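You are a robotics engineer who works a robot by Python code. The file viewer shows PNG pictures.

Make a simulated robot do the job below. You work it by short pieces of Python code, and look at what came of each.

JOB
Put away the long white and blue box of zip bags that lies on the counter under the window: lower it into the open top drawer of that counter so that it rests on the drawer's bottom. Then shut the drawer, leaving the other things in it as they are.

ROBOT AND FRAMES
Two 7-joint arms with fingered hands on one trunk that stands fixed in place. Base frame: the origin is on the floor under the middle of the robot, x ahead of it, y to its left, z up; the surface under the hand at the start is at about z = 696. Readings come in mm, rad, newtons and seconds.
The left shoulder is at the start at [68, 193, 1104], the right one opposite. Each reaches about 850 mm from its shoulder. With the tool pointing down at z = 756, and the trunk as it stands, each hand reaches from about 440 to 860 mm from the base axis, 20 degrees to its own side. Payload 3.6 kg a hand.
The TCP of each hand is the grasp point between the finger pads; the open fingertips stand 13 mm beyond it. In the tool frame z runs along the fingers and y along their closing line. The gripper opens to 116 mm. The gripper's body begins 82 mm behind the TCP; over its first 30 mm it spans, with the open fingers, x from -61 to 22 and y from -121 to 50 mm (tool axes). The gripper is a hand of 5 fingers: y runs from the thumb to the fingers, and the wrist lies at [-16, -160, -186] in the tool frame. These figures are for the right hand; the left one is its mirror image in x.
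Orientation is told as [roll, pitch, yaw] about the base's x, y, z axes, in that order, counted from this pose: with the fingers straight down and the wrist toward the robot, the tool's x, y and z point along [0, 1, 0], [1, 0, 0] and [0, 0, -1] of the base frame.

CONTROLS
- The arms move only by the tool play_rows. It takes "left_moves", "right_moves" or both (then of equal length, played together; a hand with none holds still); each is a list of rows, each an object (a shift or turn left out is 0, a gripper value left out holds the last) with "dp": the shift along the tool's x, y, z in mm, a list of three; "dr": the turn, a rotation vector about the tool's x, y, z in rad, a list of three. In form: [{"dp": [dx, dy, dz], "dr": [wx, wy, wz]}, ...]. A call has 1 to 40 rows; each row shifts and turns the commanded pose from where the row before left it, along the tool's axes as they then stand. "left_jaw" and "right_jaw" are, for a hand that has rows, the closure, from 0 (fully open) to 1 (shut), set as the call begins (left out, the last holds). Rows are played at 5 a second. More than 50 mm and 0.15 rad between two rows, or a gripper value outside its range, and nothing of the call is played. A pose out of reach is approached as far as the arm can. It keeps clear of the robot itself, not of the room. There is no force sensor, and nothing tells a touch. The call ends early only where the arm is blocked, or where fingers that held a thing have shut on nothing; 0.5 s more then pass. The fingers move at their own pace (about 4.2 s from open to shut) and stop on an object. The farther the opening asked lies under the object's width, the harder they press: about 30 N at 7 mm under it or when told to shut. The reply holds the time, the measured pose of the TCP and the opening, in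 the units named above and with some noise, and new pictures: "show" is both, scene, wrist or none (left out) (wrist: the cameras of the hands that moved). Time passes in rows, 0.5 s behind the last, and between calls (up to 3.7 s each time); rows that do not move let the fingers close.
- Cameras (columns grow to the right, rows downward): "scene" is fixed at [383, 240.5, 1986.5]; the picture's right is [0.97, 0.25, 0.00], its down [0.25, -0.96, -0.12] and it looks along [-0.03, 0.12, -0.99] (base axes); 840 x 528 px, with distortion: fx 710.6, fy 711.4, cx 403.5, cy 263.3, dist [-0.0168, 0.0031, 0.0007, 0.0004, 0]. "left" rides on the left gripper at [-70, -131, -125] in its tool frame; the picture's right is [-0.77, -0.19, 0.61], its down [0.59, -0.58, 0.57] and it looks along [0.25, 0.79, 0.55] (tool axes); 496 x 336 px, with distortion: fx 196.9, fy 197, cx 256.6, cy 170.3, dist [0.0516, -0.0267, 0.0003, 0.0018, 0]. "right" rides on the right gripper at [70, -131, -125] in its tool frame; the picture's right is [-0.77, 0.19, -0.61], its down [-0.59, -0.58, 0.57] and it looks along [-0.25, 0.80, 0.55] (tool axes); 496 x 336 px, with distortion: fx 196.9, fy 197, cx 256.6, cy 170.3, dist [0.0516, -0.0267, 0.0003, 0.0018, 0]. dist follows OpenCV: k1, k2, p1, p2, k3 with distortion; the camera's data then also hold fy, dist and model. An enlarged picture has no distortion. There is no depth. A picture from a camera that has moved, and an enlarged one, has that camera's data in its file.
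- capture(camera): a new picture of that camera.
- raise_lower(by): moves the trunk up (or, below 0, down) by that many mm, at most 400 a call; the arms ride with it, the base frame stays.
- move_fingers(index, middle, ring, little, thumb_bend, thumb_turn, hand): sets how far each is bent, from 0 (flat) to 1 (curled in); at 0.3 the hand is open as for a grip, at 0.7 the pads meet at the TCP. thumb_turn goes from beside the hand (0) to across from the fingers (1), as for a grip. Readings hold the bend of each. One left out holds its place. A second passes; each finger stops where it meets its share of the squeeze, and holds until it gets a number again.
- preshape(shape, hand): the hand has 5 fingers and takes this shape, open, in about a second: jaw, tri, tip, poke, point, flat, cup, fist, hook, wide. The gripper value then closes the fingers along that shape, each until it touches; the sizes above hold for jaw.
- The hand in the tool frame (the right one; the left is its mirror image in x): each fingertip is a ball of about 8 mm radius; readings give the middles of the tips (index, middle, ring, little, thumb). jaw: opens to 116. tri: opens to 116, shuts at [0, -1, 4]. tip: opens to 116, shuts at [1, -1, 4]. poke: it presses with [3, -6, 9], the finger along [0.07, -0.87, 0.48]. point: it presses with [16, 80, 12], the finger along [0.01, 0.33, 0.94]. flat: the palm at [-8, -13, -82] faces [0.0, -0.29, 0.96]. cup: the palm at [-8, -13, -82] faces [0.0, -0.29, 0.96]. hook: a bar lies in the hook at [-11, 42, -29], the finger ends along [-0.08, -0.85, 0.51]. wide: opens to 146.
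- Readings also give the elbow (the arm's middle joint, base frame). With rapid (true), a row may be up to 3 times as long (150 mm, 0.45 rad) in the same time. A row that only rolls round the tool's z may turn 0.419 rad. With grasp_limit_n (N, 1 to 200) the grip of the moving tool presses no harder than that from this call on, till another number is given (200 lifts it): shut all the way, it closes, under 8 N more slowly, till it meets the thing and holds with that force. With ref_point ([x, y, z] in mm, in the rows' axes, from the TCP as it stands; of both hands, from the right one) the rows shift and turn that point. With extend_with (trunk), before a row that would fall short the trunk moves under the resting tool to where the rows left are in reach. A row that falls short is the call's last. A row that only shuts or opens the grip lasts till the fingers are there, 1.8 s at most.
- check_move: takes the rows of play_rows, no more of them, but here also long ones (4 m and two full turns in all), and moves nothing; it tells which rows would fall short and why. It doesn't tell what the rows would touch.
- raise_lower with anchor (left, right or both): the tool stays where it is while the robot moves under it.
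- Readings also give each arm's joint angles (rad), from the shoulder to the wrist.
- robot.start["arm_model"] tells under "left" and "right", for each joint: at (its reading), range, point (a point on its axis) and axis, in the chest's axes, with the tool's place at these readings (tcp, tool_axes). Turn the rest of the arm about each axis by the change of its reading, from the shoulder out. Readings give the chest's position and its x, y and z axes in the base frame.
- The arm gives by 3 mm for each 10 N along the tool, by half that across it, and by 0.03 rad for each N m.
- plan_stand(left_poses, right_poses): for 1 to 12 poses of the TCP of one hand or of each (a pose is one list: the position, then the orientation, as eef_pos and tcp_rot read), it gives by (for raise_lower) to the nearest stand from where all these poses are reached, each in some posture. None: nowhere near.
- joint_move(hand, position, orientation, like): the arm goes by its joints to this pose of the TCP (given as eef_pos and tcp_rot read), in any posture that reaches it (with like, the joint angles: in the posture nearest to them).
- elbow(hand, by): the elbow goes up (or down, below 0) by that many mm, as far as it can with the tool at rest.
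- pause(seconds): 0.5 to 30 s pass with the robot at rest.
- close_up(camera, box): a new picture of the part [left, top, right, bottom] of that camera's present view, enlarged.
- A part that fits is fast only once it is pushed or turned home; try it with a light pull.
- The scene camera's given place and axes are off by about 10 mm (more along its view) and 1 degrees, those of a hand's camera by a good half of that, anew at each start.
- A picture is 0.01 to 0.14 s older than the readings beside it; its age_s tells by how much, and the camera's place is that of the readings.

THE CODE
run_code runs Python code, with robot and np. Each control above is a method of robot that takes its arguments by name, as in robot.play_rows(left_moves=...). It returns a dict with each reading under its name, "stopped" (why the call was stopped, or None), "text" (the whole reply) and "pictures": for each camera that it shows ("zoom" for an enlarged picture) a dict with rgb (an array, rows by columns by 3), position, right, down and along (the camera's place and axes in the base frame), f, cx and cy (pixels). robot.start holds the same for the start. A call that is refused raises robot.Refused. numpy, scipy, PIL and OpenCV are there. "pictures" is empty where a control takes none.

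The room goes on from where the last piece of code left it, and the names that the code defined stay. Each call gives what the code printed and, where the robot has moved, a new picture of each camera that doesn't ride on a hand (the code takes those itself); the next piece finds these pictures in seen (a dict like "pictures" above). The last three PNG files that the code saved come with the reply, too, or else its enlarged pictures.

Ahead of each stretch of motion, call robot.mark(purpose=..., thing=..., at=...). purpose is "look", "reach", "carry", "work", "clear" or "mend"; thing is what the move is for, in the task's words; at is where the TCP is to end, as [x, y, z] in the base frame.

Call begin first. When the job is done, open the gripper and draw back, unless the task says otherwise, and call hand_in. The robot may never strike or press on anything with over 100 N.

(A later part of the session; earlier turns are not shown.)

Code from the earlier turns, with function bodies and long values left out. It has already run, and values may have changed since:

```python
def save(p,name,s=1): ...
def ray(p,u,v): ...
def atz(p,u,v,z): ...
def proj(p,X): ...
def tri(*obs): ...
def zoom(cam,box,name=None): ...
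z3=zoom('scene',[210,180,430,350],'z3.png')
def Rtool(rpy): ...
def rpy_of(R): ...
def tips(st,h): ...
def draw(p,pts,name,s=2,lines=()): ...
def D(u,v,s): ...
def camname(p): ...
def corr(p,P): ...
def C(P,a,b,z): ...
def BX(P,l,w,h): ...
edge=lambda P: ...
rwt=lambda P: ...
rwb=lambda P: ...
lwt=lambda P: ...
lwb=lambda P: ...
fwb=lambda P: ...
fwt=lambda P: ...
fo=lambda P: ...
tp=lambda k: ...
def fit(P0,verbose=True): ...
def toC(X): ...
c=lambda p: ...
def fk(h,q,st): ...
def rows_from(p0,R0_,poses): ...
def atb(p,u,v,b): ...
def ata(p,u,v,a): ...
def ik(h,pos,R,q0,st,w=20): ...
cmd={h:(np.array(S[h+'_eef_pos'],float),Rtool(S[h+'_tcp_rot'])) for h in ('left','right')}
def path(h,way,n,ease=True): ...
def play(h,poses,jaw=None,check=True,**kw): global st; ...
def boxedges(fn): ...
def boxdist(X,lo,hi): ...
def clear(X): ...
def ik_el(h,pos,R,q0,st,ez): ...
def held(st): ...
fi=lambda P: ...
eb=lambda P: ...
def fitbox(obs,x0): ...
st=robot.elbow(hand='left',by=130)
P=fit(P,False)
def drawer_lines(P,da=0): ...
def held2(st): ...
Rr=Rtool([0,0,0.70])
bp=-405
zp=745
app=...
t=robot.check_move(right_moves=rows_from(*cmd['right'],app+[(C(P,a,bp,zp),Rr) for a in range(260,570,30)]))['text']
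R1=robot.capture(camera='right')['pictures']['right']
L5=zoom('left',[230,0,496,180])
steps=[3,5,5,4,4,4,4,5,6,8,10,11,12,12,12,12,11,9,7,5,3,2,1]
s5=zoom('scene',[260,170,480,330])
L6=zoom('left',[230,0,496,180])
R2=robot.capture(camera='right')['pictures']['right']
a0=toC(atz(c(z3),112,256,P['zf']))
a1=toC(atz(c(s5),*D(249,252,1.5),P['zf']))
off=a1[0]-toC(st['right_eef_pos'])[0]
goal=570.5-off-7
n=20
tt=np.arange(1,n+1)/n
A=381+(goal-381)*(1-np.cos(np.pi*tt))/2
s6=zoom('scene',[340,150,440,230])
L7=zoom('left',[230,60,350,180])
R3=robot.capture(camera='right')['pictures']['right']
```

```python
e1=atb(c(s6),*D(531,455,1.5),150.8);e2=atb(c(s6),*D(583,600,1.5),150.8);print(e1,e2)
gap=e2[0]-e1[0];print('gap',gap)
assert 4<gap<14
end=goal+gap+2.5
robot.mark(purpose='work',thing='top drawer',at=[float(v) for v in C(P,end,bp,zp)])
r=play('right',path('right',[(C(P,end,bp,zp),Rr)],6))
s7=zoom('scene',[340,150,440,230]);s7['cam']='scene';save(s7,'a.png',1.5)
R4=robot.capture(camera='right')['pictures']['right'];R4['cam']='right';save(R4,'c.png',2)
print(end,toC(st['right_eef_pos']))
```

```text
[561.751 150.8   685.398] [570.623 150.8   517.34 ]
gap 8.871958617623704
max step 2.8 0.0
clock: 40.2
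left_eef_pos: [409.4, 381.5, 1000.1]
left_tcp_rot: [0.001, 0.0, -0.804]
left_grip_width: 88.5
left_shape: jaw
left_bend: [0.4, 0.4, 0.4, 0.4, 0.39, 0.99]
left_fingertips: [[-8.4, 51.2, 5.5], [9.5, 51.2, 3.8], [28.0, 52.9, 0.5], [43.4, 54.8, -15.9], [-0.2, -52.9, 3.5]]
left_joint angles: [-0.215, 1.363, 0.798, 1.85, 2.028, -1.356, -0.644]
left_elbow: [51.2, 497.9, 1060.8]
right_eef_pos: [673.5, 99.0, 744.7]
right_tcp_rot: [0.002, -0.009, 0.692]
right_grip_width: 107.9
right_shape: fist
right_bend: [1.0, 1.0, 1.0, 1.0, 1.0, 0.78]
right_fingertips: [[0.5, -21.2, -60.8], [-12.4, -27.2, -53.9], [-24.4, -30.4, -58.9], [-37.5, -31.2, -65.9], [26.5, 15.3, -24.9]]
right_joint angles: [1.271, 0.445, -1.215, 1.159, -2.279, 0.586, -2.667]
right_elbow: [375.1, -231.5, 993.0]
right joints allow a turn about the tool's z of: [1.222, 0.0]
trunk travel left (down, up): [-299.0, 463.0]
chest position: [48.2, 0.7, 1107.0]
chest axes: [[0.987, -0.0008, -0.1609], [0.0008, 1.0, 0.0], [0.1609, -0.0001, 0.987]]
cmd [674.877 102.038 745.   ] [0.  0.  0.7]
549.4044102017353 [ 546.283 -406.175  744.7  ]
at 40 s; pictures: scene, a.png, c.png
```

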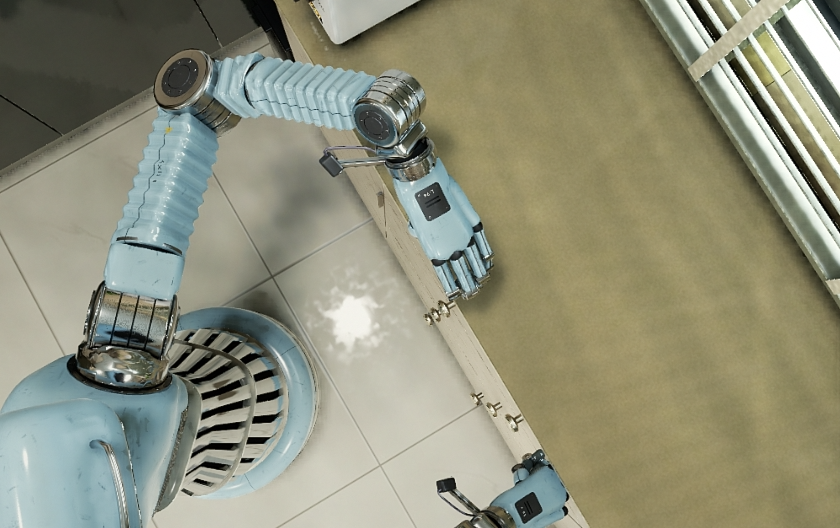

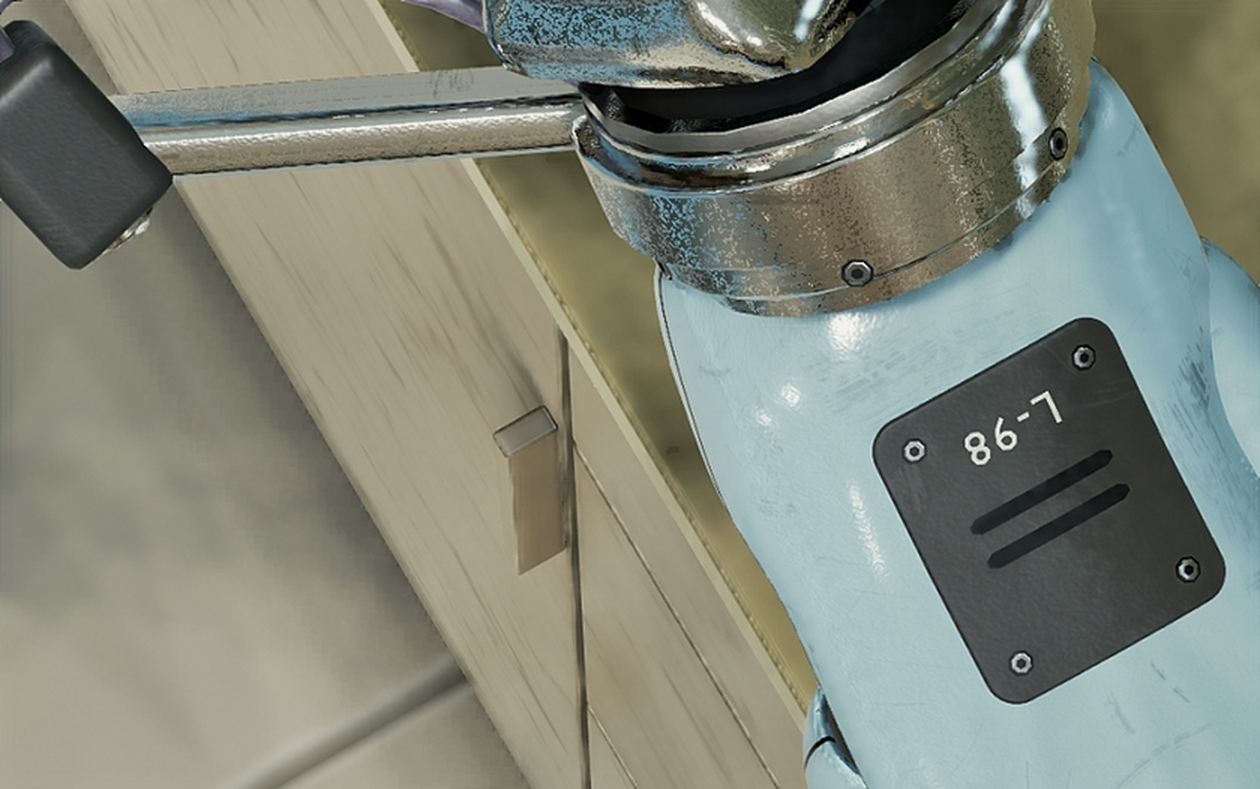

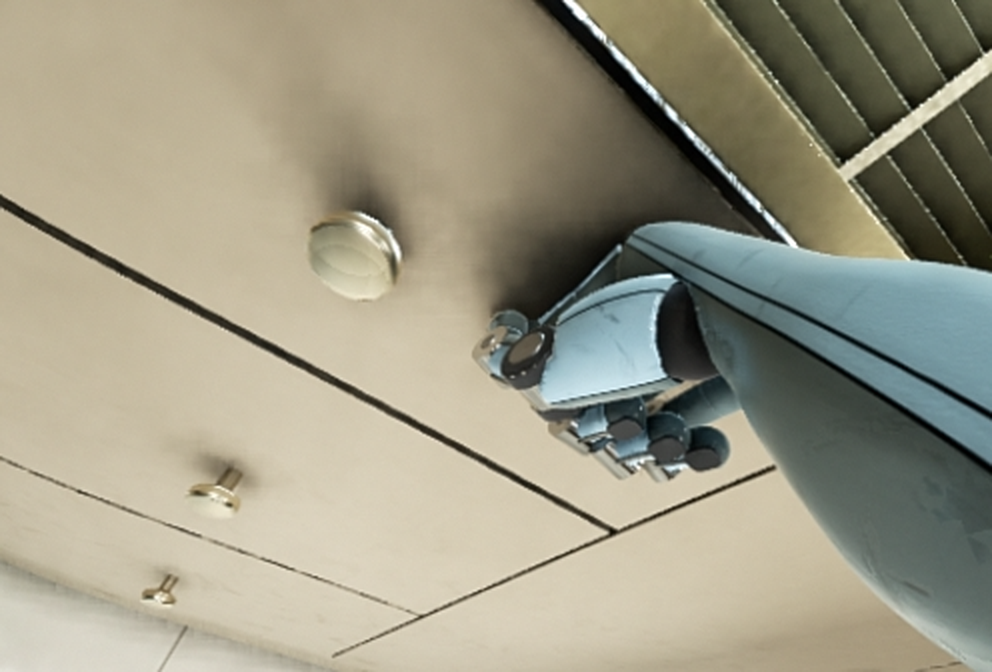

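```python
back=C(P,390,bp,800)
robot.mark(purpose='clear',thing='top drawer',at=[float(v) for v in back])
r=play('right',path('right',[(C(P,490,bp,752),Rr),(back,Rr)],9))
if r and not r['stopped']:
    st=robot.preshape(shape='jaw',hand='right');print(st['right_bend'],st['right_grip_width'])
s8=zoom('scene',[340,150,440,230]);s8['cam']='scene';save(s8,'a.png',1.5)
R5=robot.capture(camera='right')['pictures']['right'];save(R5,'c.png',2)
```

```text
max step 29.1 0.0
clock: 42.4
left_eef_pos: [409.6, 382.1, 999.8]
left_tcp_rot: [0.001, -0.003, -0.802]
left_grip_width: 88.5
left_shape: jaw
left_bend: [0.4, 0.4, 0.4, 0.4, 0.39, 0.99]
left_fingertips: [[-8.4, 51.2, 5.5], [9.5, 51.2, 3.8], [28.0, 52.9, 0.5], [43.4, 54.8, -15.9], [-0.2, -52.9, 3.5]]
left_joint angles: [-0.215, 1.363, 0.798, 1.85, 2.028, -1.356, -0.642]
left_elbow: [45.1, 502.8, 1063.2]
right_eef_pos: [561.9, -13.0, 799.7]
right_tcp_rot: [0.002, 0.002, 0.699]
right_grip_width: 107.9
right_shape: fist
right_bend: [1.0, 1.0, 1.0, 1.0, 1.0, 0.78]
right_fingertips: [[0.5, -21.2, -60.8], [-11.3, -26.4, -54.3], [-24.4, -30.4, -58.9], [-37.5, -31.2, -65.9], [26.5, 15.3, -24.9]]
right_joint angles: [1.098, 0.955, -1.122, 1.939, -2.414, 0.784, -2.428]
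right_elbow: [313.7, -385.7, 1019.6]
right joints allow a turn about the tool's z of: [2.269, -0.175]
trunk travel left (down, up): [-299.0, 463.0]
chest position: [48.8, 1.0, 1107.0]
chest axes: [[0.9869, 0.0, -0.1613], [0.0, 1.0, -0.0002], [0.1613, 0.0002, 0.9869]]
cmd [562.149 -10.666 800.   ] [0.  0.  0.7]
[0.3, 0.34, 0.39, 0.4, 0.3, 0.94] 110.7
at 43 s; pictures: scene, a.png, c.png
```

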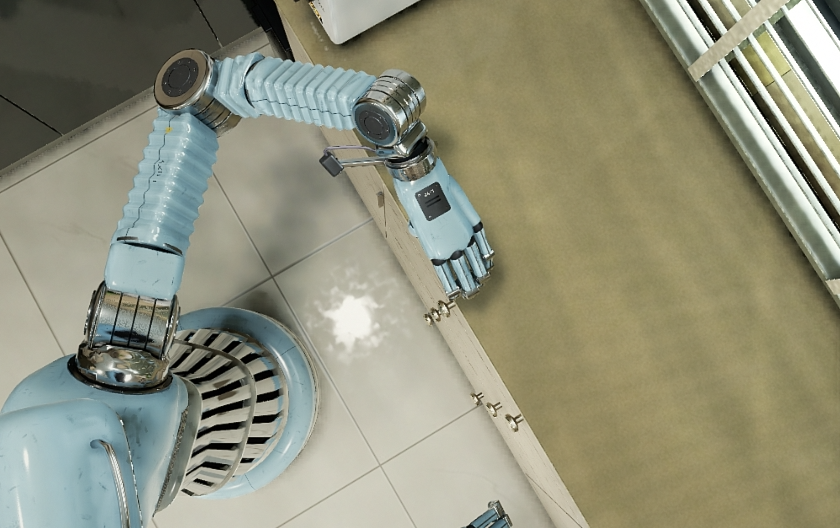

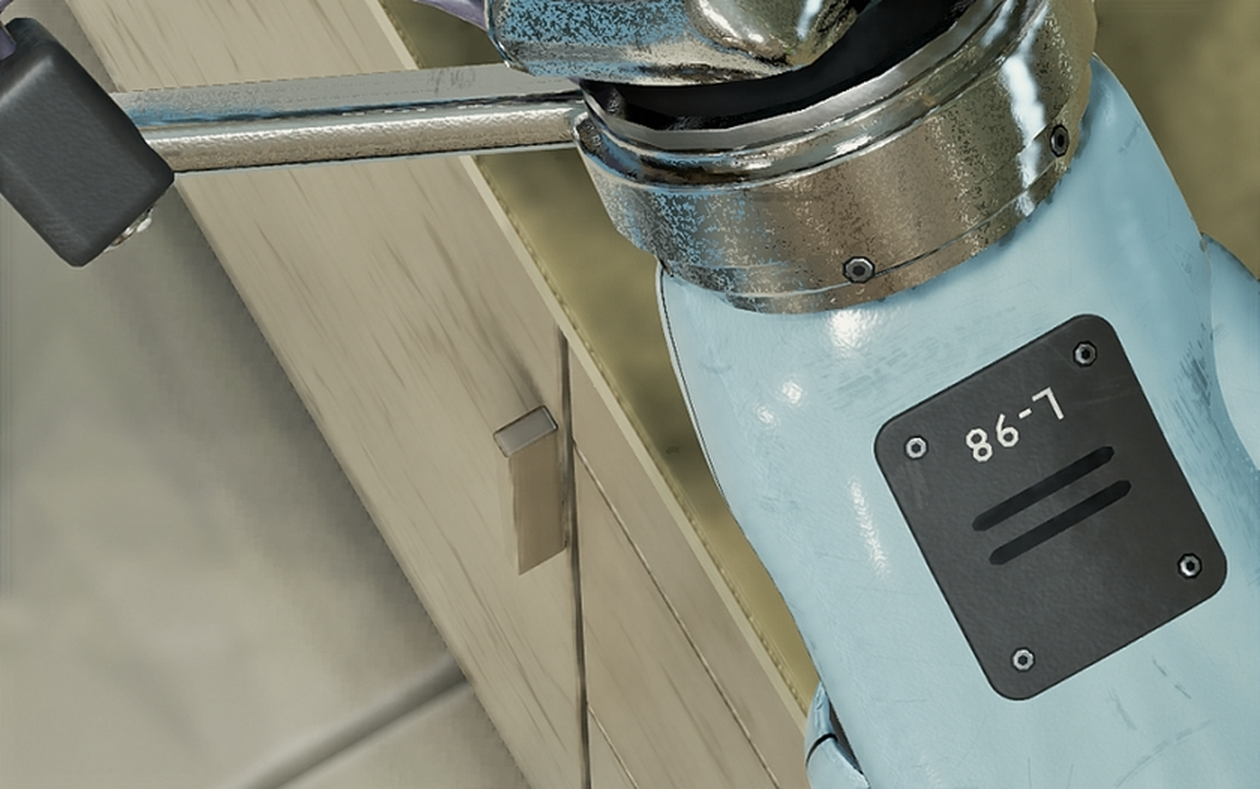

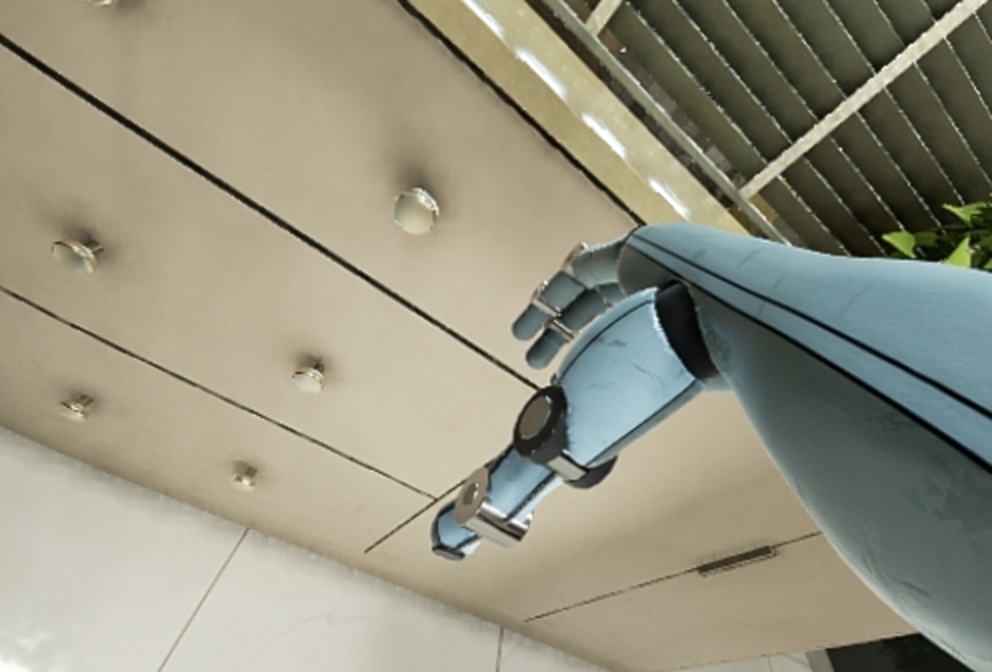

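Request:
hand_in()

```text
Handed in.
```

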